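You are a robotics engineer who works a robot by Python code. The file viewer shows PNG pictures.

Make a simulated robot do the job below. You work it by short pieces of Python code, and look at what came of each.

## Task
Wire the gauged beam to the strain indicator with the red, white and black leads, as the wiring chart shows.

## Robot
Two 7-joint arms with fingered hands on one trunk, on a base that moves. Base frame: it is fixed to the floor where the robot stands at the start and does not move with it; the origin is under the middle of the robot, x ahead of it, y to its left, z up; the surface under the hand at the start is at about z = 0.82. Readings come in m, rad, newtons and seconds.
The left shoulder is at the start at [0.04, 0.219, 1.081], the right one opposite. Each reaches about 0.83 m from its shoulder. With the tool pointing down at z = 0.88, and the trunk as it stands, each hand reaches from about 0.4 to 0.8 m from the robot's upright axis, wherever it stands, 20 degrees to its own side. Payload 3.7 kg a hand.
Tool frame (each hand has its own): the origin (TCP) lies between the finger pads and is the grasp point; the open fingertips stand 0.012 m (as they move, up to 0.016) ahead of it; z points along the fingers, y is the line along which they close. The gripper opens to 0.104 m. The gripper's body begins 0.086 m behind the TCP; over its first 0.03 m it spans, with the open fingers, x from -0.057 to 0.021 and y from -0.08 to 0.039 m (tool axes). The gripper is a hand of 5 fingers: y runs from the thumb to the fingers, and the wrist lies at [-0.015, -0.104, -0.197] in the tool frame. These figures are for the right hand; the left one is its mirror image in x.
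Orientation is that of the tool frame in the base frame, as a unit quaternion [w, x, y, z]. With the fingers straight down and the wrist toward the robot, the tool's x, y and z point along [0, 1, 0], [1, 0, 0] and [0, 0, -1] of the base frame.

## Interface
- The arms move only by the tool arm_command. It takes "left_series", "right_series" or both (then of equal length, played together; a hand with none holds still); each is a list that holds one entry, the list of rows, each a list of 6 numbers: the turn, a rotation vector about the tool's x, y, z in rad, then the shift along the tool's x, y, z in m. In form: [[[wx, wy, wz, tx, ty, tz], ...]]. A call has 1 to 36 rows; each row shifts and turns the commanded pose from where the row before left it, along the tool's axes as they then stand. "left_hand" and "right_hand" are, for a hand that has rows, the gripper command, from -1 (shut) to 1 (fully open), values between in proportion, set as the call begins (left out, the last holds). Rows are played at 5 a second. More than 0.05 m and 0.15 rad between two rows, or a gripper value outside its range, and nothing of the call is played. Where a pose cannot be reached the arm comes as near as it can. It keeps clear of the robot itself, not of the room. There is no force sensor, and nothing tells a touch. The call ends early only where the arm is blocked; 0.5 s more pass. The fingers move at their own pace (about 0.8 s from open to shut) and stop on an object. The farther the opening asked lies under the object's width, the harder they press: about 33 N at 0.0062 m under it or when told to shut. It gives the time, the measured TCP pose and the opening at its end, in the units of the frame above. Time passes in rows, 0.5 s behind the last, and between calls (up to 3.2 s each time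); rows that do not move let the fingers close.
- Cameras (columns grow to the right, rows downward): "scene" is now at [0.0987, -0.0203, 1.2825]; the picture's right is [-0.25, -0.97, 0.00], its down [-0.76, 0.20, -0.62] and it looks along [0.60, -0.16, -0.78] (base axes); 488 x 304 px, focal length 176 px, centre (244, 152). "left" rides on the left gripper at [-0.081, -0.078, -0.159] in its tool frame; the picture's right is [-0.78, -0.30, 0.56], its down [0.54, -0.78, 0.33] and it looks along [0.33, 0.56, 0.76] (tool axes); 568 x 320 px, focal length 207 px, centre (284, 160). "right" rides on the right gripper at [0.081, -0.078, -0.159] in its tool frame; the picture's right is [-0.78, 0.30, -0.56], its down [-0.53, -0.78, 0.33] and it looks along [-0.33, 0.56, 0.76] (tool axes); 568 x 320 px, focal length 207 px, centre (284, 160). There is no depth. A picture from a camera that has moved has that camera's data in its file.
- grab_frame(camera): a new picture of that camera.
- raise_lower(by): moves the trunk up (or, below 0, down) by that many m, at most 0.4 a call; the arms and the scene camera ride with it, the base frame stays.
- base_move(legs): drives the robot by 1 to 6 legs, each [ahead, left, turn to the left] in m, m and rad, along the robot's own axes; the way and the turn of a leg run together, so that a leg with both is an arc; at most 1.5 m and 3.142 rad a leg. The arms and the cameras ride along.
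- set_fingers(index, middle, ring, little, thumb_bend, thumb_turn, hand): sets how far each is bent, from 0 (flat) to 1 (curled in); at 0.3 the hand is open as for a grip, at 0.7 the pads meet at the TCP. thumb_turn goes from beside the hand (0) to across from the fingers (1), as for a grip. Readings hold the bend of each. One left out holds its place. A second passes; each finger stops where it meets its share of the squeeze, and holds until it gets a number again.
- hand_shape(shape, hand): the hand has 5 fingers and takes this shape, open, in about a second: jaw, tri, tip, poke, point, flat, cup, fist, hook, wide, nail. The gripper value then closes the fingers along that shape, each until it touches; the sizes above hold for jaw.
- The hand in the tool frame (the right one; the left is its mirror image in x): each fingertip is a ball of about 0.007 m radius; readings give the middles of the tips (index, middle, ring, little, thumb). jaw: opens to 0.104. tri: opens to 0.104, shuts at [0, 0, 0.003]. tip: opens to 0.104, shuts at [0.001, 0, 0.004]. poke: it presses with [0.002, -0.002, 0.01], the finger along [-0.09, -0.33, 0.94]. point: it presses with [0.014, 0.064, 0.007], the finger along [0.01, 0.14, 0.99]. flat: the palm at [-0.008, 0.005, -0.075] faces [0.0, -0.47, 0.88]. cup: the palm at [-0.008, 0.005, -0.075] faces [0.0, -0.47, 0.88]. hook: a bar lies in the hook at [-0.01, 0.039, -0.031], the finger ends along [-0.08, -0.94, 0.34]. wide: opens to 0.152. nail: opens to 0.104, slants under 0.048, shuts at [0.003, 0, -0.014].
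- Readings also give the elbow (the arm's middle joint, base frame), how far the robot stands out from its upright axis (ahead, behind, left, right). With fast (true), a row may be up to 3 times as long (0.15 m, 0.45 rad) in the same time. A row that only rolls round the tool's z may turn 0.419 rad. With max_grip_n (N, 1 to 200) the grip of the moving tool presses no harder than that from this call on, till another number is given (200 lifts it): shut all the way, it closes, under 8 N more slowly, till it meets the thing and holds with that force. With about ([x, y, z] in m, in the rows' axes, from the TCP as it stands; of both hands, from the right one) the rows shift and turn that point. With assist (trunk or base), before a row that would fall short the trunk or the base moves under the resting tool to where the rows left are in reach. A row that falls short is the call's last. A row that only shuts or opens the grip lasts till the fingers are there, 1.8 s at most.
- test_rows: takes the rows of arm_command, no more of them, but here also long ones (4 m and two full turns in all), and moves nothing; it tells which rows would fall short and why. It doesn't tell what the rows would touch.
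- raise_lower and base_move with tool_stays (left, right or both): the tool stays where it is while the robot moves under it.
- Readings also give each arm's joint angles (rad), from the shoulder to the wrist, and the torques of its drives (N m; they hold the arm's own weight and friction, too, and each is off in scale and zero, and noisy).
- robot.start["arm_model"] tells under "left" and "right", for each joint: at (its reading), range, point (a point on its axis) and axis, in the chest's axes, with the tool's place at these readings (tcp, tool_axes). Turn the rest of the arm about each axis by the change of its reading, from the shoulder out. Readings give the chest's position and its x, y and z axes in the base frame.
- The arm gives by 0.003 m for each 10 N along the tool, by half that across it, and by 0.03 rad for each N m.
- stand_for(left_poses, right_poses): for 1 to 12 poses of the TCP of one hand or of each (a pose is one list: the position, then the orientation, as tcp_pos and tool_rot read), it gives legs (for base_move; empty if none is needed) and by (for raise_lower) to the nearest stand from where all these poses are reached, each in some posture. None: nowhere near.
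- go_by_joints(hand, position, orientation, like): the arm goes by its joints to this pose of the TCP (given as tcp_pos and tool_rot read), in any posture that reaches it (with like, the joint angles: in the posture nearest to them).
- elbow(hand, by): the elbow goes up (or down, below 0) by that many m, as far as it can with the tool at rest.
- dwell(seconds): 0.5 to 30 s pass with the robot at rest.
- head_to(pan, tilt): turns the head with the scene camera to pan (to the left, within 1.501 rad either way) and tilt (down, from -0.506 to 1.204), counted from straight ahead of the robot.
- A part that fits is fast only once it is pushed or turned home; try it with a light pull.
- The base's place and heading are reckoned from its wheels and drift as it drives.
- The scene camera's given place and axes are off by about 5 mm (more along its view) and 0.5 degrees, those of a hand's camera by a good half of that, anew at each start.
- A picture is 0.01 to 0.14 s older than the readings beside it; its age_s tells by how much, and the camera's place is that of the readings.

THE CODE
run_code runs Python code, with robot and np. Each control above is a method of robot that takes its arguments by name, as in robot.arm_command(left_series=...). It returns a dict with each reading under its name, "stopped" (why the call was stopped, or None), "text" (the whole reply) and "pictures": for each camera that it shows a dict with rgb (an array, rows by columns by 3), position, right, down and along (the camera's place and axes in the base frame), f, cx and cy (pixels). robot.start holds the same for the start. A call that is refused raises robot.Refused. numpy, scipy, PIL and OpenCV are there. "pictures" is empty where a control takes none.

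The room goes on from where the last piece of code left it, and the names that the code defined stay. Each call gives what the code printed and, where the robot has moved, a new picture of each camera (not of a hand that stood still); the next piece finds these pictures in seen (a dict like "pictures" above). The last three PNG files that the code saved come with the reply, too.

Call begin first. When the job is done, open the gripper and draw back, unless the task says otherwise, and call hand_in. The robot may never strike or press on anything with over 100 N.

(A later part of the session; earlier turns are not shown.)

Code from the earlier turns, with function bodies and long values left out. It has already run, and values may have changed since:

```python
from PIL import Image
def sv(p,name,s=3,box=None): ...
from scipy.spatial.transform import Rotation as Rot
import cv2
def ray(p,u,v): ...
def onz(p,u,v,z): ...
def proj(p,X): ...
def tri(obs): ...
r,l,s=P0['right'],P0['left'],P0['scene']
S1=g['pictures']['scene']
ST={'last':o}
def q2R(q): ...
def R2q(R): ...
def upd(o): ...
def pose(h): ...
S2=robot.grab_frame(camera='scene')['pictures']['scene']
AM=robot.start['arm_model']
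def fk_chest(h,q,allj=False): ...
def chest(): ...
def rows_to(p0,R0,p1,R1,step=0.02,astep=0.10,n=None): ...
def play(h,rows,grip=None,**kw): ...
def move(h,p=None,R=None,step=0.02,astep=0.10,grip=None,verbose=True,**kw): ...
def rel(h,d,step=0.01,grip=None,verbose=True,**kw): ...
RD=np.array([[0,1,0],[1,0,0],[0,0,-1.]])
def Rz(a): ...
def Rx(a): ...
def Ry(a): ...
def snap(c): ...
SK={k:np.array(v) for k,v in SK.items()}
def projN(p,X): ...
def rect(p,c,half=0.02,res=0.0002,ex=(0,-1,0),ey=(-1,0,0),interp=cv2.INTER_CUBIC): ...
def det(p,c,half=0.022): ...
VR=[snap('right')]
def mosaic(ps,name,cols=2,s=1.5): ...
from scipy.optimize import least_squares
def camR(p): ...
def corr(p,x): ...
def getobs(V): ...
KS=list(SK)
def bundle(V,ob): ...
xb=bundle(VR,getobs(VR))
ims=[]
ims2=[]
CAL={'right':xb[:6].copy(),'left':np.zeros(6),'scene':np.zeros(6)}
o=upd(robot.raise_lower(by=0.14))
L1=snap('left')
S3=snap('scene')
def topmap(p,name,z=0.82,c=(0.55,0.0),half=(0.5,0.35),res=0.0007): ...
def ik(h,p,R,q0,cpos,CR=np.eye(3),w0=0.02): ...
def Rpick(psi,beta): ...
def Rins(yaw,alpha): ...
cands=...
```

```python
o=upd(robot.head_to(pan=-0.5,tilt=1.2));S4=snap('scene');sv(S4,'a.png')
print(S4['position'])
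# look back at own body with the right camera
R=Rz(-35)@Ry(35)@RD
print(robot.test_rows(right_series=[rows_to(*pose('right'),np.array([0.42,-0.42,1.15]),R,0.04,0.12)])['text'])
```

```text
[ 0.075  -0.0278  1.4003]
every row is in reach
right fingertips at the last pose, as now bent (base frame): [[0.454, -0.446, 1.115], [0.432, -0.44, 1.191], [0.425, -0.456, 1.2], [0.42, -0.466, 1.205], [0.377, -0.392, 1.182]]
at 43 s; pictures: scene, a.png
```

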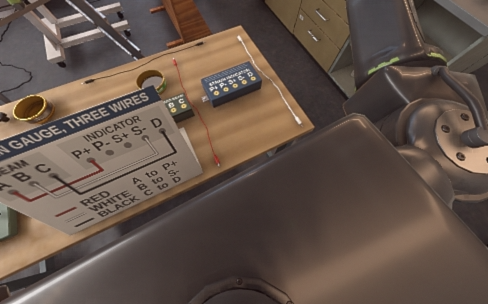

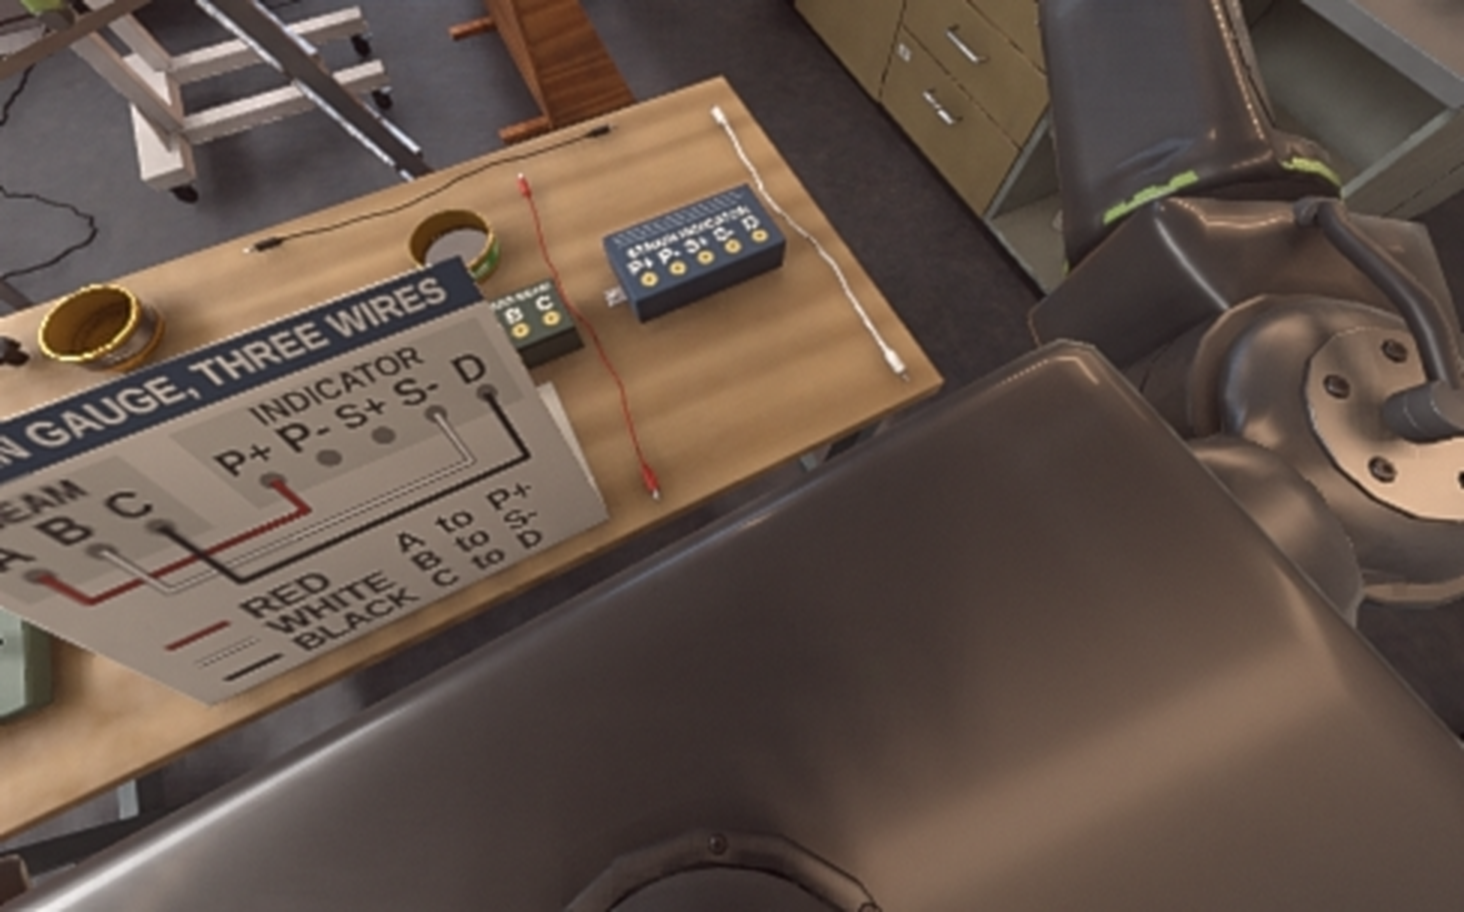

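```python
o=upd(robot.head_to(pan=-0.3,tilt=0.9))
def trial(h,p,R,step=0.05,astep=0.14):
    rows=rows_to(*pose(h),np.array(p,float),R,step,astep)
    t=robot.test_rows(**{h+'_series':[rows]})['text'];print(t[:600]);return t
R=Rins(15,25)
trial('right',[0.40,-0.52,1.10],R)
```

```text
right hand would fall short: row 7, 8, 9 (row 7: joint 7 at its end (1 is at the shoulder); short by 0.02 m and 0.035 rad; another posture of the arm reaches the last pose; with assist the robot looks for a place from which the rows are in reach)
right fingertips at the last pose, as now bent (base frame): [[0.453, -0.504, 1.097], [0.401, -0.547, 1.139], [0.403, -0.567, 1.14], [0.405, -0.579, 1.141], [0.341, -0.535, 1.098]]
at 44 s; pictures: scene
```

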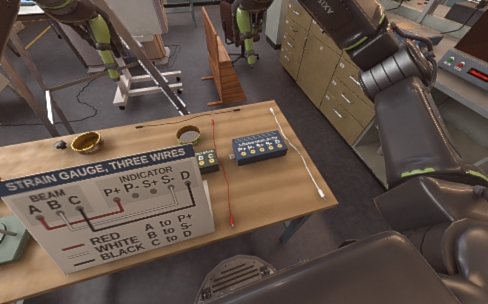

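```python
R=Rz(-10)@Rx(25)@Ry(25)@RD
t=trial('right',[0.33,-0.50,1.08],R)
if t.startswith('every'):
    move('right',[0.33,-0.50,1.08],R,0.03,0.12);R2=snap('right');sv(R2,'a.png');print(ST['last']['right_elbow'])
```

```text
every row is in reach
right fingertips at the last pose, as now bent (base frame): [[0.38, -0.498, 1.055], [0.339, -0.529, 1.116], [0.337, -0.548, 1.118], [0.336, -0.56, 1.118], [0.273, -0.5, 1.1]]
right at [ 0.3282 -0.4993  1.0838] err mm [-1.8  0.7  3.8] ang 0.0038 w 0.0998 q [1.703, 1.688, -1.408, 1.534, -1.176, 1.62, -3.011]
[0.0234, -0.5357, 1.197]
at 48 s; pictures: scene, right, a.png
```

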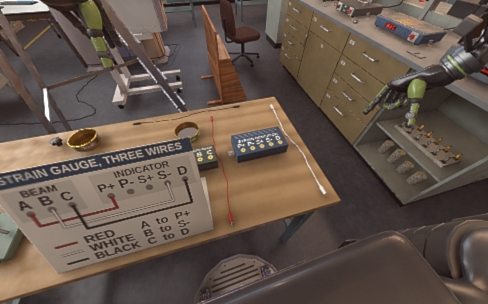

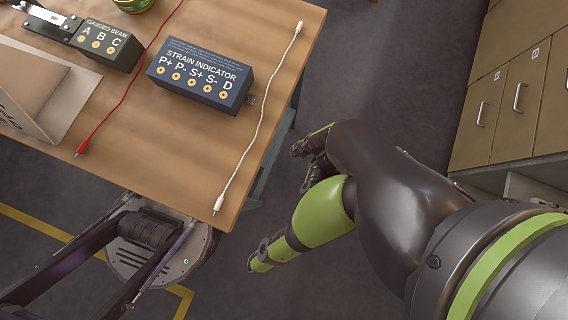

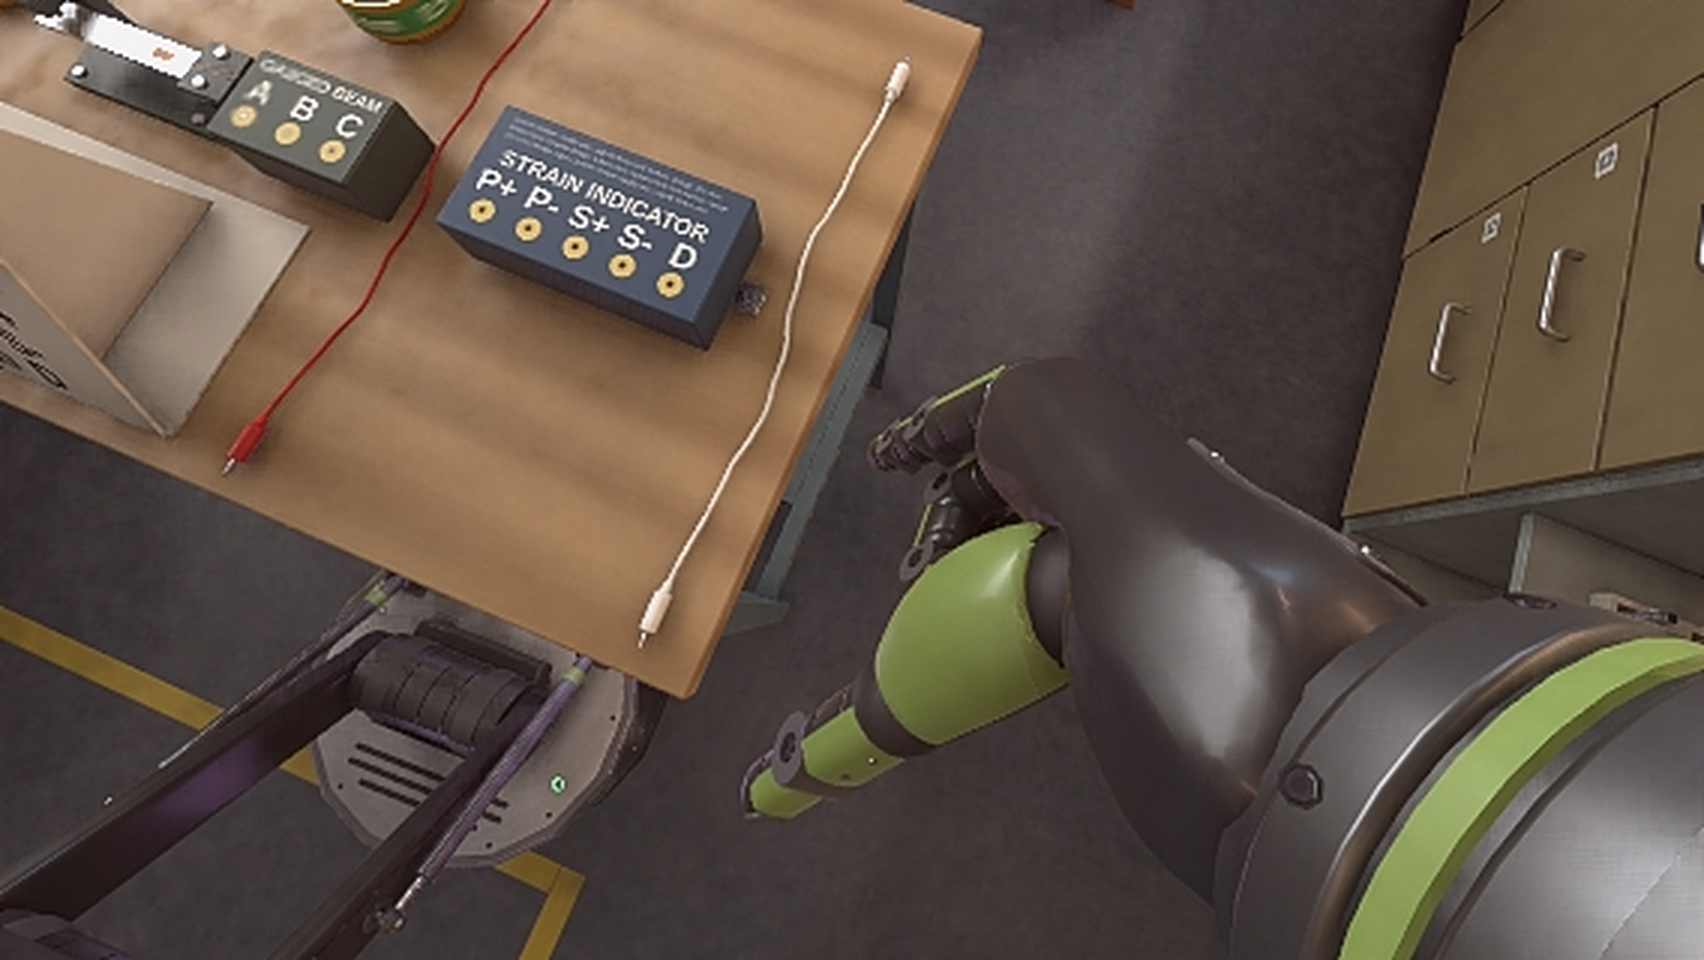

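```python
print('leg foot',onz(s,865/3,722/3,0),onz(S3,279,243,0))
R2c=corr(R2,CAL['right'])
print('corner',tri([(R2c,688/3,697/3),(s,1098/3,572/3),(S2,690/3,503/3)]))
print('chart foot corner',tri([(R2c,308/3,228/3),(corr(VR[3],CAL['right']),(910-852)/1.5,(778-480)/1.5),(corr(VR[0],CAL['right']),80/1.5,130/1.5)]))
move('right',[0.42,-0.17,1.17],RD,0.03,0.12,grip=-0.5)
o=upd(robot.head_to(pan=-0.45,tilt=0.45))
A1=snap('scene');sv(A1,'a.png')
o=upd(robot.hand_shape(shape='fist',hand='left'))
A2=snap('left');sv(A2,'b.png')
```

```text
leg foot [ 0.2813 -0.3721  0.    ] [ 0.2823 -0.349   0.    ]
corner (array([ 0.2315, -0.4192,  0.8171]), [array([-0.3, -2.1]), array([ 0.5, -0.3]), array([1.2, 0.2])])
chart foot corner (array([0.4582, 0.0146, 0.8118]), [array([ 0.8, -0.8]), array([-0.5,  3. ]), array([-0.8, -2.3])])
right at [ 0.4213 -0.1701  1.165 ] err mm [ 1.3 -0.1 -5. ] ang 0.004 w 0.0272 q [1.948, 0.894, -1.368, 2.166, -1.717, 1.658, -1.89]
at 54 s; pictures: scene, right, left, a.png, b.png
```

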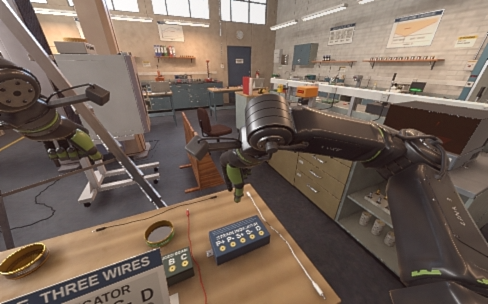

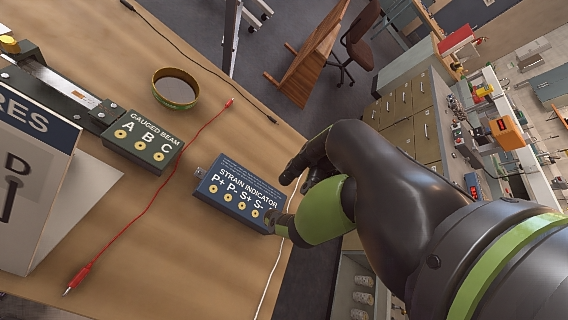

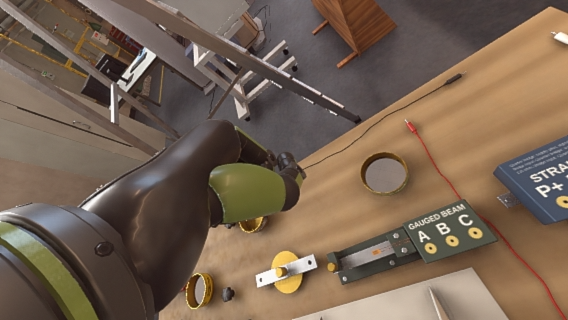

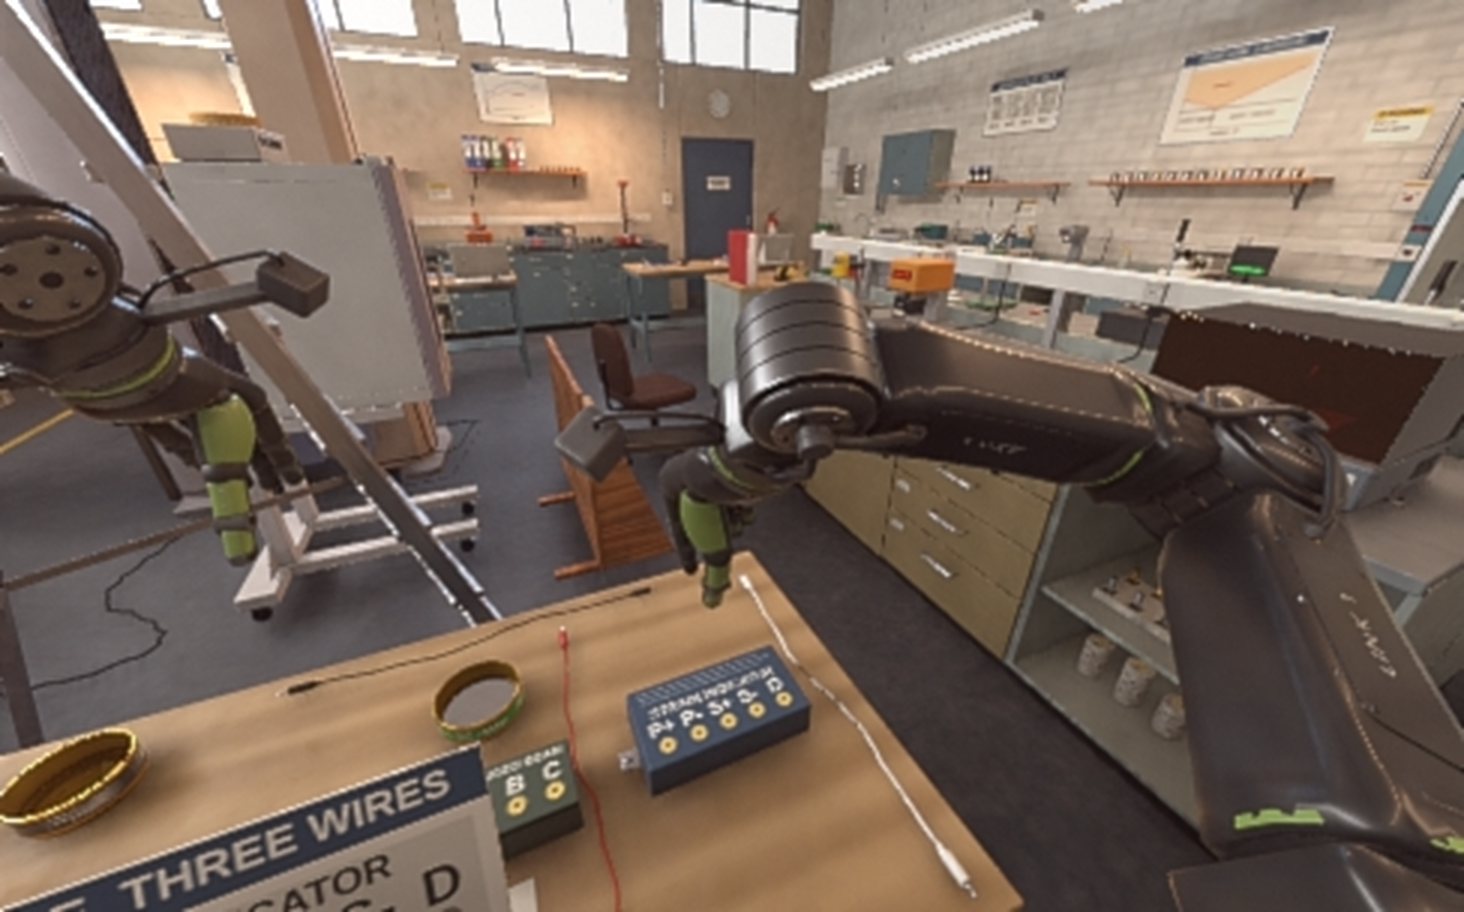

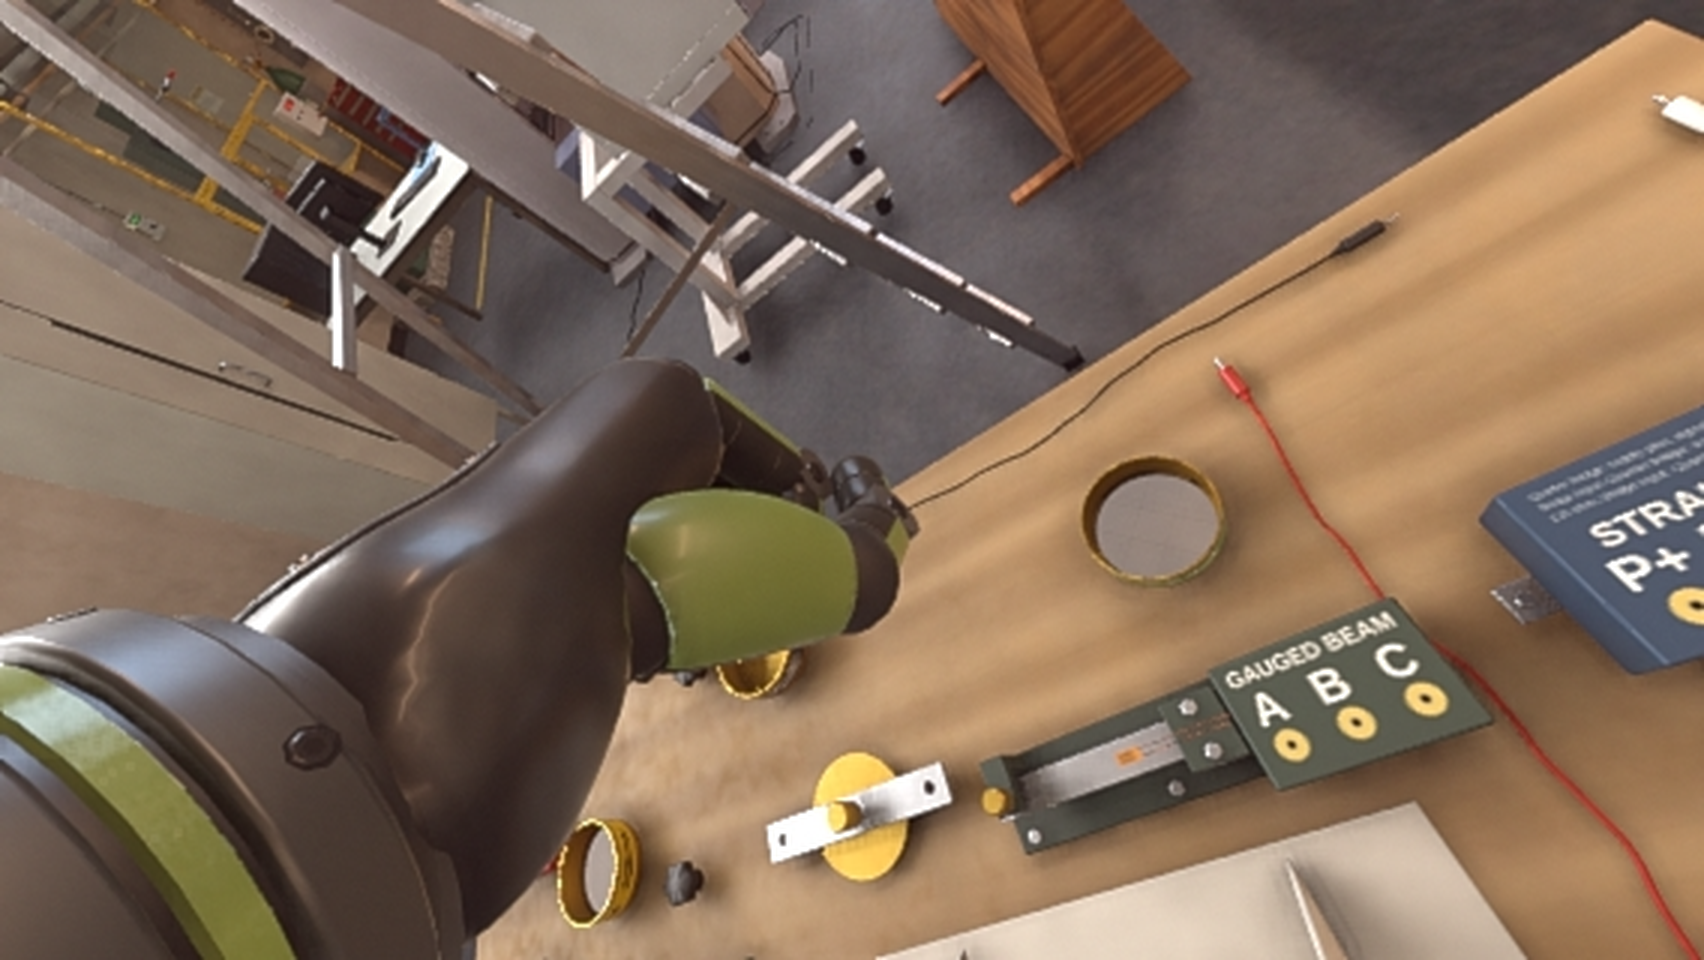

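```python
from scipy.spatial import cKDTree
def quadpts(a,b,c,res=0.008):
    a,b,c=map(np.array,(a,b,c));n=int(np.linalg.norm(b-a)/res)+2;m=int(np.linalg.norm(c-a)/res)+2
    return (a+np.linspace(0,1,n)[:,None,None]*(b-a)+np.linspace(0,1,m)[None,:,None]*(c-a)).reshape(-1,3)
def boxpts(x0,x1,y0,y1,z1):
    return np.vstack([quadpts([x0,y0,z],[x1,y0,z],[x0,y1,z]) for z in (z1,z1-0.02)])
OB={}
OB['chart']=np.vstack([quadpts([.266,.018,.82],[.283,.446,.82],[.412,.012,1.092]),boxpts(.30,.46,.225,.235,.87),boxpts(.33,.44,.225,.235,.93),boxpts(.36,.42,.225,.235,1.0)])
OB['beam']=np.vstack([boxpts(.485,.568,-.05,.068,.87),boxpts(.5,.58,.068,.28,.87)])
OB['ind']=boxpts(.47,.592,-.335,-.125,.871)
OB['sieve']=boxpts(.635,.745,-.01,.10,.86)
OB['stuff']=boxpts(.45,.85,.30,.8,.90)
TREE={k:cKDTree(v) for k,v in OB.items()}
def seg(a,b,r,n=8): return [(a+(b-a)*t,r) for t in np.linspace(0,1,n)]
HS=[([.081+.004,-.078-.007,-.159-.009],.03),([.05,-.085,-.165],.02),([-.015,-.104,-.197],.055),([-.015,-.07,-.14],.045),([-.015,-.04,-.105],.042),([-.018,-.005,-.08],.04),([-.036,0.01,-.055],.022),([-.015,0.02,-.045],.022),([0,-.035,-.05],.018)]
def spheres(h,p,R,pts=None):
    sx=np.array([1,1,1.]) if h=='right' else np.array([-1,1,1.])
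    S=[(p+R@(np.array(a)*sx),r) for a,r in HS]
    if pts is not None: S+=seg(pts[1],pts[3],.06)+seg(pts[3],pts[5],.048)
    return np.array([a for a,r in S]),np.array([r for a,r in S])
def clear(h,p,R,pts=None):
    C,r=spheres(h,p,R,pts);out={}
    for k,t in TREE.items():
        d=t.query(C)[0]-r;out[k]=(round(float(d.min()),3),int(d.argmin()))
    over=(C[:,0]>0.23-r)&(C[:,1]>-0.43-r);d=np.where(over,C[:,2]-0.82-r,9);out['table']=(round(float(d.min()),3),int(d.argmin()))
    return out
def armpts(h):
    c,CR=chest();_,_,pts,_=fk_chest(h,ST['last'][h+'_joint angles'],True);return c+(pts+np.array([.0035,0,-.0024]))@CR.T
def clearnow(h): return clear(h,*pose(h),armpts(h))
def mutual():
    a,ra=spheres('left',*pose('left'),armpts('left'));b,rb=spheres('right',*pose('right'),armpts('right'))
    return float((np.linalg.norm(a[:,None]-b[None],axis=2)-ra[:,None]-rb[None]).min())
print(clearnow('left'),clearnow('right'),mutual())
def scan(h,p,R,cp,n=25,seed=0):
    rng=np.random.default_rng(seed);lo,hi=np.array(AM[h]['range']).T;out=[]
    for i in range(n):
        q,e,pts,mg=ik(h,p,R,rng.uniform(lo,hi),np.array(cp),w0=0.003)
        if e<0.003: out.append((q,pts,mg))
    return sorted(out,key=lambda a:-a[2])
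for k in ['redfar','A30']:
    p,R=cands[k];p=np.array(p)
    for q,pts,mg in scan('right',p,R,[0.10,0,1.18],30)[:8]: print(k,round(mg,2),np.round(q,2),np.round(pts[3],2),clear('right',p,R,pts))
```

```text
{'chart': (0.105, 16), 'beam': (0.34, 16), 'ind': (0.454, 7), 'sieve': (0.389, 7), 'stuff': (0.292, 16), 'table': (0.332, 12)} {'chart': (0.203, 8), 'beam': (0.346, 7), 'ind': (0.318, 7), 'sieve': (0.415, 7), 'stuff': (0.551, 8), 'table': (0.368, 7)} 0.1478069797370346
redfar 0.81 [ 0.92  0.41 -1.04  1.14  1.29 -0.59 -1.45] [ 0.38 -0.33  1.01] {'chart': (0.246, 21), 'beam': (0.083, 0), 'ind': (-0.012, 0), 'sieve': (0.025, 7), 'stuff': (0.333, 7), 'table': (0.027, 8)}
redfar 0.75 [ 1.31  0.46 -1.82  1.14 -1.24  0.2   1.67] [ 0.42 -0.34  1.1 ] {'chart': (0.248, 22), 'beam': (0.083, 0), 'ind': (-0.012, 0), 'sieve': (0.025, 7), 'stuff': (0.333, 7), 'table': (0.027, 8)}
redfar 0.69 [ 0.77  0.29 -0.69  1.14  1.09 -0.77 -1.56] [ 0.36 -0.3   0.97] {'chart': (0.236, 20), 'beam': (0.083, 0), 'ind': (-0.012, 0), 'sieve': (0.025, 7), 'stuff': (0.333, 7), 'table': (0.027, 8)}
redfar 0.67 [ 0.76  0.27 -0.64  1.14  1.06 -0.79 -1.58] [ 0.36 -0.29  0.97] {'chart': (0.233, 20), 'beam': (0.083, 0), 'ind': (-0.012, 0), 'sieve': (0.025, 7), 'stuff': (0.333, 7), 'table': (0.027, 8)}
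redfar 0.66 [ 0.75  0.26 -0.62  1.14 -2.1   0.81  1.55] [ 0.36 -0.29  0.97] {'chart': (0.231, 14), 'beam': (0.083, 0), 'ind': (-0.012, 0), 'sieve': (0.025, 7), 'stuff': (0.333, 7), 'table': (0.027, 8)}
redfar 0.63 [ 0.73  0.23 -0.56  1.14 -2.14  0.84  1.52] [ 0.36 -0.28  0.96] {'chart': (0.226, 14), 'beam': (0.083, 0), 'ind': (-0.012, 0), 'sieve': (0.025, 7), 'stuff': (0.333, 7), 'table': (0.027, 8)}
redfar 0.53 [ 0.68  0.13 -0.36  1.14  0.89 -0.94 -1.71] [ 0.35 -0.25  0.95] {'chart': (0.204, 15), 'beam': (0.083, 0), 'ind': (-0.012, 0), 'sieve': (0.025, 7), 'stuff': (0.333, 7), 'table': (0.027, 8)}
redfar 0.47 [ 0.66  0.07 -0.26  1.14  0.82 -0.99 -1.76] [ 0.35 -0.24  0.94] {'chart': (0.189, 15), 'beam': (0.083, 0), 'ind': (-0.012, 0), 'sieve': (0.025, 7), 'stuff': (0.333, 7), 'table': (0.027, 8)}
A30 0.63 [ 0.87  0.63 -1.2   1.89  1.23 -0.71  0.79] [ 0.35 -0.39  1.01] {'chart': (0.049, 0), 'beam': (0.022, 6), 'ind': (0.079, 4), 'sieve': (0.079, 6), 'stuff': (0.259, 7), 'table': (0.071, 6)}
A30 0.63 [ 1.44  0.64 -1.92  1.89  1.22 -0.24  1.16] [ 0.4  -0.39  1.14] {'chart': (0.049, 0), 'beam': (0.022, 6), 'ind': (0.079, 4), 'sieve': (0.079, 6), 'stuff': (0.259, 7), 'table': (0.071, 6)}
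A30 0.62 [ 0.82  0.61 -1.13  1.89 -1.93  0.75 -2.38] [ 0.34 -0.39  1.  ] {'chart': (0.049, 0), 'beam': (0.022, 6), 'ind': (0.079, 4), 'sieve': (0.079, 6), 'stuff': (0.259, 7), 'table': (0.071, 6)}
A30 0.61 [ 0.8   0.61 -1.1   1.89 -1.93  0.77 -2.39] [ 0.34 -0.38  1.  ] {'chart': (0.049, 0), 'beam': (0.022, 6), 'ind': (0.079, 4), 'sieve': (0.079, 6), 'stuff': (0.259, 7), 'table': (0.071, 6)}
A30 0.6 [ 0.78  0.6  -1.08  1.89 -1.94  0.79 -2.4 ] [ 0.34 -0.38  0.99] {'chart': (0.049, 0), 'beam': (0.022, 6), 'ind': (0.079, 4), 'sieve': (0.079, 6), 'stuff': (0.259, 7), 'table': (0.071, 6)}
A30 0.6 [ 0.37  0.2  -0.46  1.89  0.97 -1.31  0.43] [ 0.27 -0.27  0.9 ] {'chart': (0.049, 0), 'beam': (0.022, 6), 'ind': (0.079, 21), 'sieve': (0.079, 6), 'stuff': (0.259, 7), 'table': (0.016, 16)}
A30 0.57 [ 1.5   0.62 -1.99  1.89  1.16 -0.19  1.25] [ 0.4  -0.39  1.15] {'chart': (0.049, 0), 'beam': (0.022, 6), 'ind': (0.079, 4), 'sieve': (0.079, 6), 'stuff': (0.259, 7), 'table': (0.071, 6)}
A30 0.53 [ 1.53  0.61 -2.03  1.89 -2.04  0.16 -1.81] [ 0.41 -0.38  1.16] {'chart': (0.049, 0), 'beam': (0.022, 6), 'ind': (0.079, 4), 'sieve': (0.079, 6), 'stuff': (0.259, 7), 'table': (0.071, 6)}
at 54 s; pictures: none, as the robot has not moved
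```

```python
o=upd(robot.head_to(pan=-0.25,tilt=0.85))
move('right',[0.55,-0.20,1.10],RD,0.03,0.12)
o=upd(robot.base_move(legs=[[0.10,0,0]]));print(o['robot x, y, heading'],o['chest position'],o['stands out'])
print(clearnow('left'),clearnow('right'),mutual())
V2=[snap('right')]
for k in SK:
    d=det(corr(V2[0],CAL['right']),SK[k])
    if d: print(k,(d[0]-SK[k])*1000)
trial('right',[0.745,-0.08,0.93],Rpick(0,0))
trial('right',[0.745,-0.08,0.93],Rpick(180,0))
```

```text
right at [ 0.5484 -0.201   1.0995] err mm [-1.6 -1.  -0.5] ang 0.002 w 0.0272 q [1.733, 0.843, -1.478, 1.801, -1.953, 1.382, -2.162]
[0.097, -0.0011, 0.001] [0.1018, -0.0009, 1.2037] [0.621, 0.312, 0.405, 0.511]
{'chart': (0.081, 15), 'beam': (0.313, 16), 'ind': (0.456, 8), 'sieve': (0.387, 7), 'stuff': (0.275, 15), 'table': (0.327, 10)} {'chart': (0.233, 0), 'beam': (0.303, 8), 'ind': (0.262, 8), 'sieve': (0.33, 7), 'stuff': (0.525, 0), 'table': (0.303, 7)} 0.13877626394187026
right hand would fall short: row 6, 7, 8, 9, 10, 11, 12 (row 6: joint 7 at its end (1 is at the shoulder); short by 0.018 m and 0.122 rad; no clear posture reaches the last pose from here; it does with the base 0.1 m ahead and 0.0 to the left; it does with the tool turned by [0.0, -0.524, 0.0] rad about the base axes; with assist the robot looks for a place from which the rows are in reach)
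right fingertips at the last pose, as now bent (base frame): [[0.745, -0.06, 0.925], [0.754, -0.084, 0.976], [0.77, -0.087, 0.984], [0.782, -0.088, 0.991], [0.745, -0.101, 0.926]]
right hand would fall short: row 11, 12 (row 11: the arm is stretched; short by 0.004 m and 0.017 rad; no clear posture reaches the last pose from here; it does with the base 0.1 m ahead and 0.0 to the left; it does with the tool turned by [0.367, -0.367, 0.0] rad about the base axes; with assist the robot looks for a place from which the rows are in reach)
right fingertips at the last pose, as now bent (base frame): [[0.745, -0.101, 0.925], [0.736, -0.077, 0.976], [0.72, -0.074, 0.984], [0.708, -0.073, 0.991], [0.745, -0.06, 0.926]]
at 59 s; pictures: scene, right, left
```

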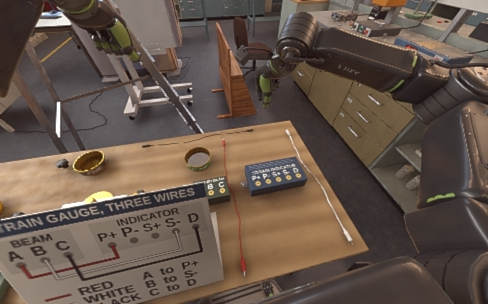

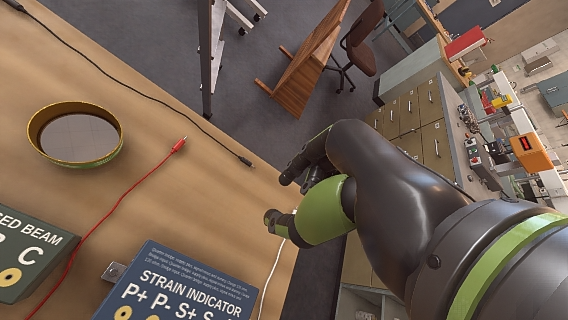

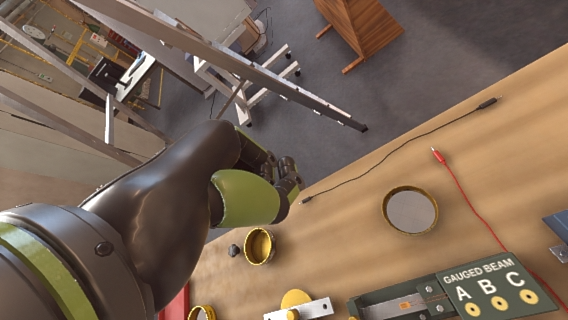

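```python
move('right',[0.58,-0.40,1.20],RD,0.03,0.12)
q=np.array(ST['last']['right_joint angles']);like=q.copy();like[4]+=np.pi;like[5]*=-1;like[6]+=np.pi
c,CR=chest()
for t in np.linspace(0,1,7):
    tp,TR,pts,_=fk_chest('right',q+(like-q)*t,True);print(np.round(c+CR@tp,2),clear('right',c+CR@tp,CR@TR,c+pts@CR.T))
try:
    o=upd(robot.go_by_joints(hand='right',position=[0.58,-0.40,1.20],orientation=R2q(RD),like=list(map(float,like))));print(o['right_joint angles'],o['right_tcp_pos'],o['right_elbow'])
except robot.Refused as e: print('refused',e)
```

```text
right at [ 0.5812 -0.4016  1.2002] err mm [ 1.2 -1.6  0.2] ang 0.0028 w 0.0272 q [1.855, 1.278, -1.302, 1.716, -1.688, 1.504, -2.714]
[ 0.58 -0.4   1.2 ] {'chart': (0.32, 9), 'beam': (0.459, 9), 'ind': (0.363, 7), 'sieve': (0.54, 7), 'stuff': (0.624, 9), 'table': (0.35, 12)}
[ 0.6  -0.26  1.3 ] {'chart': (0.32, 9), 'beam': (0.459, 9), 'ind': (0.399, 13), 'sieve': (0.52, 7), 'stuff': (0.624, 9), 'table': (0.35, 12)}
[ 0.6  -0.24  1.46] {'chart': (0.32, 9), 'beam': (0.459, 9), 'ind': (0.399, 13), 'sieve': (0.583, 6), 'stuff': (0.624, 9), 'table': (0.35, 12)}
[ 0.63 -0.35  1.54] {'chart': (0.32, 9), 'beam': (0.459, 9), 'ind': (0.399, 13), 'sieve': (0.587, 9), 'stuff': (0.624, 9), 'table': (0.35, 12)}
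[ 0.68 -0.46  1.47] {'chart': (0.32, 9), 'beam': (0.459, 9), 'ind': (0.399, 13), 'sieve': (0.587, 9), 'stuff': (0.624, 9), 'table': (0.35, 12)}
[ 0.67 -0.47  1.31] {'chart': (0.32, 9), 'beam': (0.459, 9), 'ind': (0.399, 13), 'sieve': (0.558, 0), 'stuff': (0.624, 9), 'table': (0.35, 12)}
[ 0.58 -0.4   1.2 ] {'chart': (0.32, 9), 'beam': (0.459, 9), 'ind': (0.363, 7), 'sieve': (0.54, 7), 'stuff': (0.624, 9), 'table': (0.35, 12)}
[1.815, 1.276, -1.257, 1.726, 1.443, -1.517, 0.435] [0.5793, -0.4004, 1.2003] [0.2386, -0.5199, 1.2459]
at 67 s; pictures: scene, right
```

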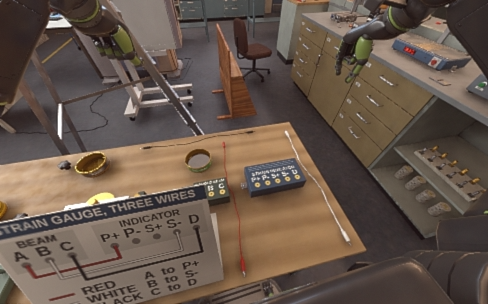

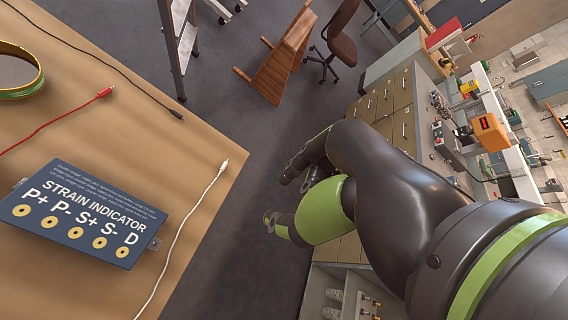

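```python
o=upd(robot.head_to(pan=-0.35,tilt=0.6));sc=snap('scene');hp=sc['position'];print(hp)
T=np.array([0.48,-0.10,1.22]);yv=(T-hp)/np.linalg.norm(T-hp)
lv=np.cross([0,0,1],yv);lv/=np.linalg.norm(lv);uv_=np.cross(yv,lv)
Rv=np.stack([yv,lv,uv_],1)@Rins(0,45)
t=trial('right',T,Rv)
if t.startswith('every'):
    move('right',T,Rv,0.03,0.12,grip=-0.77);print(clearnow('right'),mutual())
    sc=snap('scene');p,R=pose('right')
    pin=R@np.array([-.707,0,.707]);back=R@np.array([-.707,0,-.707])
    im,X=rect(sc,p+back*0.06-pin*0.05,(0.13,0.11),0.00025,ex=back,ey=pin);im=im.copy()
    for a in np.arange(-0.06,0.2,0.02):
        u=int((a-0.06+0.13)/0.00025);cv2.line(im,(u,0),(u,im.shape[0]),(0,255,255) if abs(a)>1e-6 else (255,0,0),1)
    for a in np.arange(-0.16,0.07,0.02):
        v=int((a+0.05+0.11)/0.00025);cv2.line(im,(0,v),(im.shape[1],v),(0,255,255) if abs(a)>1e-6 else (255,0,0),1)
    Image.fromarray(im).save('a.png')
```

```text
[ 0.2069 -0.0335  1.4423]
every row is in reach
right fingertips at the last pose, as now bent (base frame): [[0.493, -0.101, 1.205], [0.483, -0.142, 1.244], [0.473, -0.157, 1.241], [0.467, -0.169, 1.239], [0.462, -0.094, 1.231]]
right at [ 0.4816 -0.1004  1.2224] err mm [ 1.6 -0.4  2.4] ang 0.007 w 0.0128 q [1.752, 1.002, -1.155, 2.051, 1.932, -1.403, 1.881]
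{'chart': (0.205, 7), 'beam': (0.348, 7), 'ind': (0.334, 7), 'sieve': (0.392, 7), 'stuff': (0.533, 7), 'table': (0.346, 11)} 0.1604370130030924
at 71 s; pictures: scene, right, a.png
```

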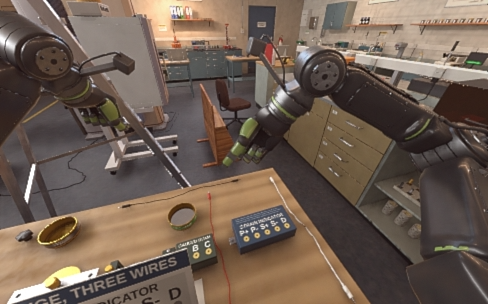

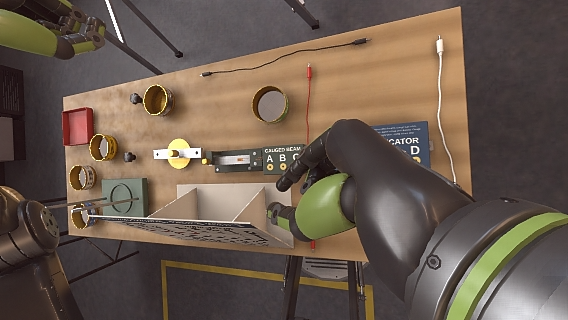

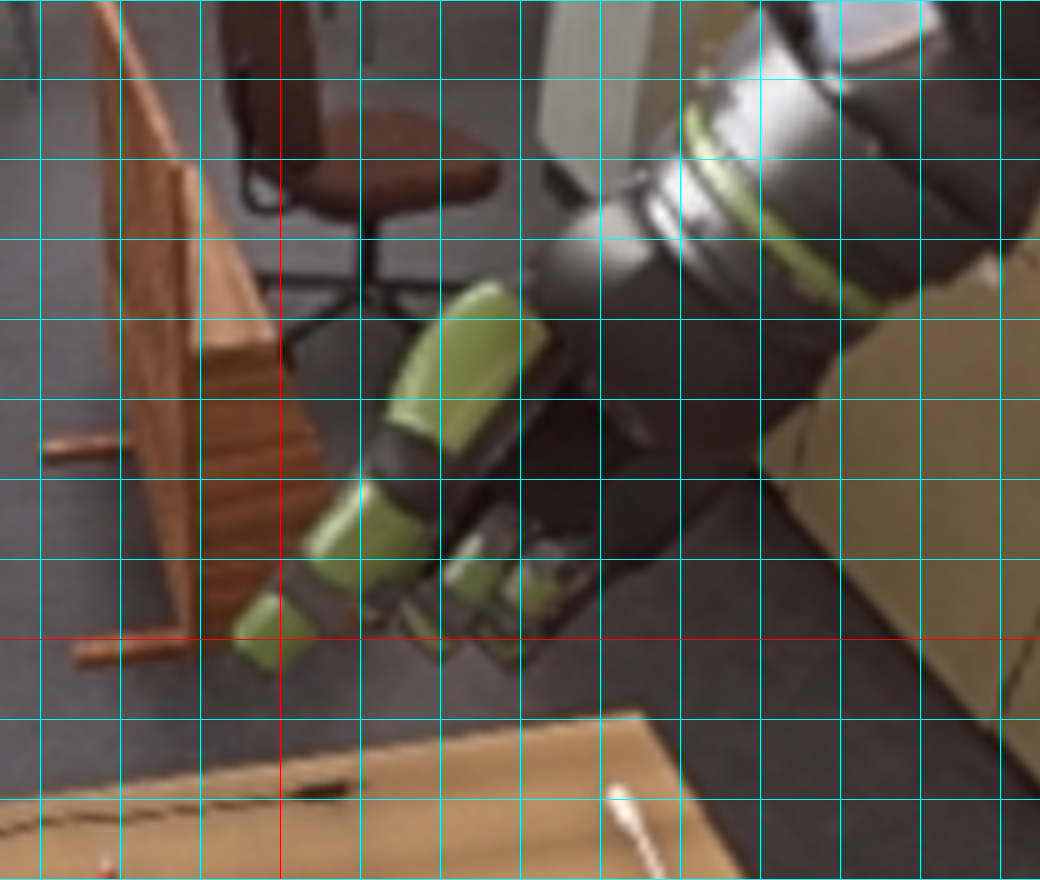

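```python
OB['chart']=np.vstack([quadpts([.266,.018,.82],[.283,.446,.82],[.412,.012,1.092])]+[b for y in (.09,.37) for b in (boxpts(.30,.45,y-.004,y+.004,.87),boxpts(.33,.44,y-.004,y+.004,.93),boxpts(.36,.42,y-.004,y+.004,1.0))])
TREE={k:cKDTree(v) for k,v in OB.items()}
def pathcheck(h,p,R,n=10):
    p0,R0=pose(h);rv=Rot.from_matrix(R0.T@R).as_rotvec();c,CR=chest();q=np.array(ST['last'][h+'_joint angles']);worst={}
    oh='left' if h=='right' else 'right';b,rb=spheres(oh,*pose(oh),armpts(oh))
    for t in np.linspace(0,1,n+1)[1:]:
        pt=p0+(np.array(p)-p0)*t;Rt=R0@Rot.from_rotvec(rv*t).as_matrix()
        q,e,pts,mg=ik(h,pt,Rt,q,c,CR)
        cl=clear(h,pt,Rt,pts);a,ra=spheres(h,pt,Rt,pts);D=np.linalg.norm(a[:,None]-b[None],axis=2)-ra[:,None]-rb[None]
        cl['other']=(round(float(D.min()),3),int(D.min(1).argmin()))
        for k,v in cl.items():
            if k not in worst or v[0]<worst[k][0]: worst[k]=v
    return worst,q
def smove(h,p=None,R=None,step=0.025,astep=0.11,minc=0.015,grip=None,**kw):
    p0,R0=pose(h);p=p0 if p is None else np.array(p,float);R=R0 if R is None else R
    w,q=pathcheck(h,p,R);bad={k:v for k,v in w.items() if v[0]<(max(minc,0.02) if k in('chart','other') else minc)}
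    if bad: print('NOT MOVED, clearance',bad);return False
    t=robot.test_rows(**{h+'_series':[rows_to(p0,R0,p,R,0.045,0.14)]})['text']
    if not t.startswith('every'): print('NOT MOVED',t[:500]);return False
    o=move(h,p,R,step,astep,grip,**kw)
    low={k:v for k,v in clearnow(h).items() if v[0]<0.05}
    if low: print('   near:',low)
    return not o.get('stopped')
o=upd(robot.head_to(pan=-0.25,tilt=0.9))
V2=[]
for pos,R in [([0.56,-0.10,1.02],Rins(20,45)),([0.58,-0.16,0.97],Rins(0,45)),([0.60,-0.20,0.98],Rins(50,25)),([0.68,-0.16,1.0],Rpick(0,10)),([0.58,-0.24,1.0],Rpick(-40,0)),([0.56,-0.28,0.97],Rins(-10,10)),([0.54,-0.25,0.98],Rins(-45,10))]:
    if smove('right',pos,R):
        V2.append(snap('right'));print([k for k in SK if det(V2[-1],SK[k])])
mosaic(V2,'a.png',3,1.1)
```

```text
right at [ 0.5598 -0.0975  1.0174] err mm [-0.2  2.5 -2.6] ang 0.0097 w 0.0128 q [1.18, 1.042, -1.295, 1.929, 1.702, -0.637, 0.618]
['A', 'B', 'C']
right at [ 0.5762 -0.1624  0.972 ] err mm [-3.8 -2.4  2. ] ang 0.009 w 0.0128 q [1.047, 1.19, -1.34, 2.0, 1.196, -0.452, 1.143]
['A', 'B', 'C', 'P+', 'P-']
right at [ 0.6015 -0.1978  0.9791] err mm [ 1.5  2.2 -0.9] ang 0.0098 w 0.0128 q [1.23, 0.918, -1.26, 1.442, 1.99, -1.124, -0.379]
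['A', 'B', 'C', 'P+', 'P-', 'S+']
right at [ 0.6785 -0.1616  1.0017] err mm [-1.5 -1.6  1.7] ang 0.0087 w 0.0128 q [1.344, 0.642, -1.227, 1.215, 1.826, -1.251, -1.155]
['A', 'B', 'C', 'P+', 'P-']
right at [ 0.5832 -0.2411  0.9973] err mm [ 3.2 -1.1 -2.7] ang 0.0087 w 0.0128 q [1.279, 1.136, -1.283, 1.836, 1.6, -0.986, -0.243]
['A', 'B', 'C', 'P+', 'P-', 'S+', 'S-', 'D']
right at [ 0.5571 -0.2784  0.9702] err mm [-2.9  1.6  0.2] ang 0.0015 w 0.0128 q [1.157, 1.279, -1.312, 2.155, 0.866, -1.089, 1.244]
['P+', 'P-', 'S+', 'S-', 'D']
right at [ 0.5416 -0.2511  0.98  ] err mm [ 1.6 -1.1  0. ] ang 0.011 w 0.0128 q [1.187, 1.009, -1.314, 2.265, 0.7, -1.763, 1.983]
['P+', 'P-', 'S+', 'S-']
at 87 s; pictures: scene, right, a.png
```

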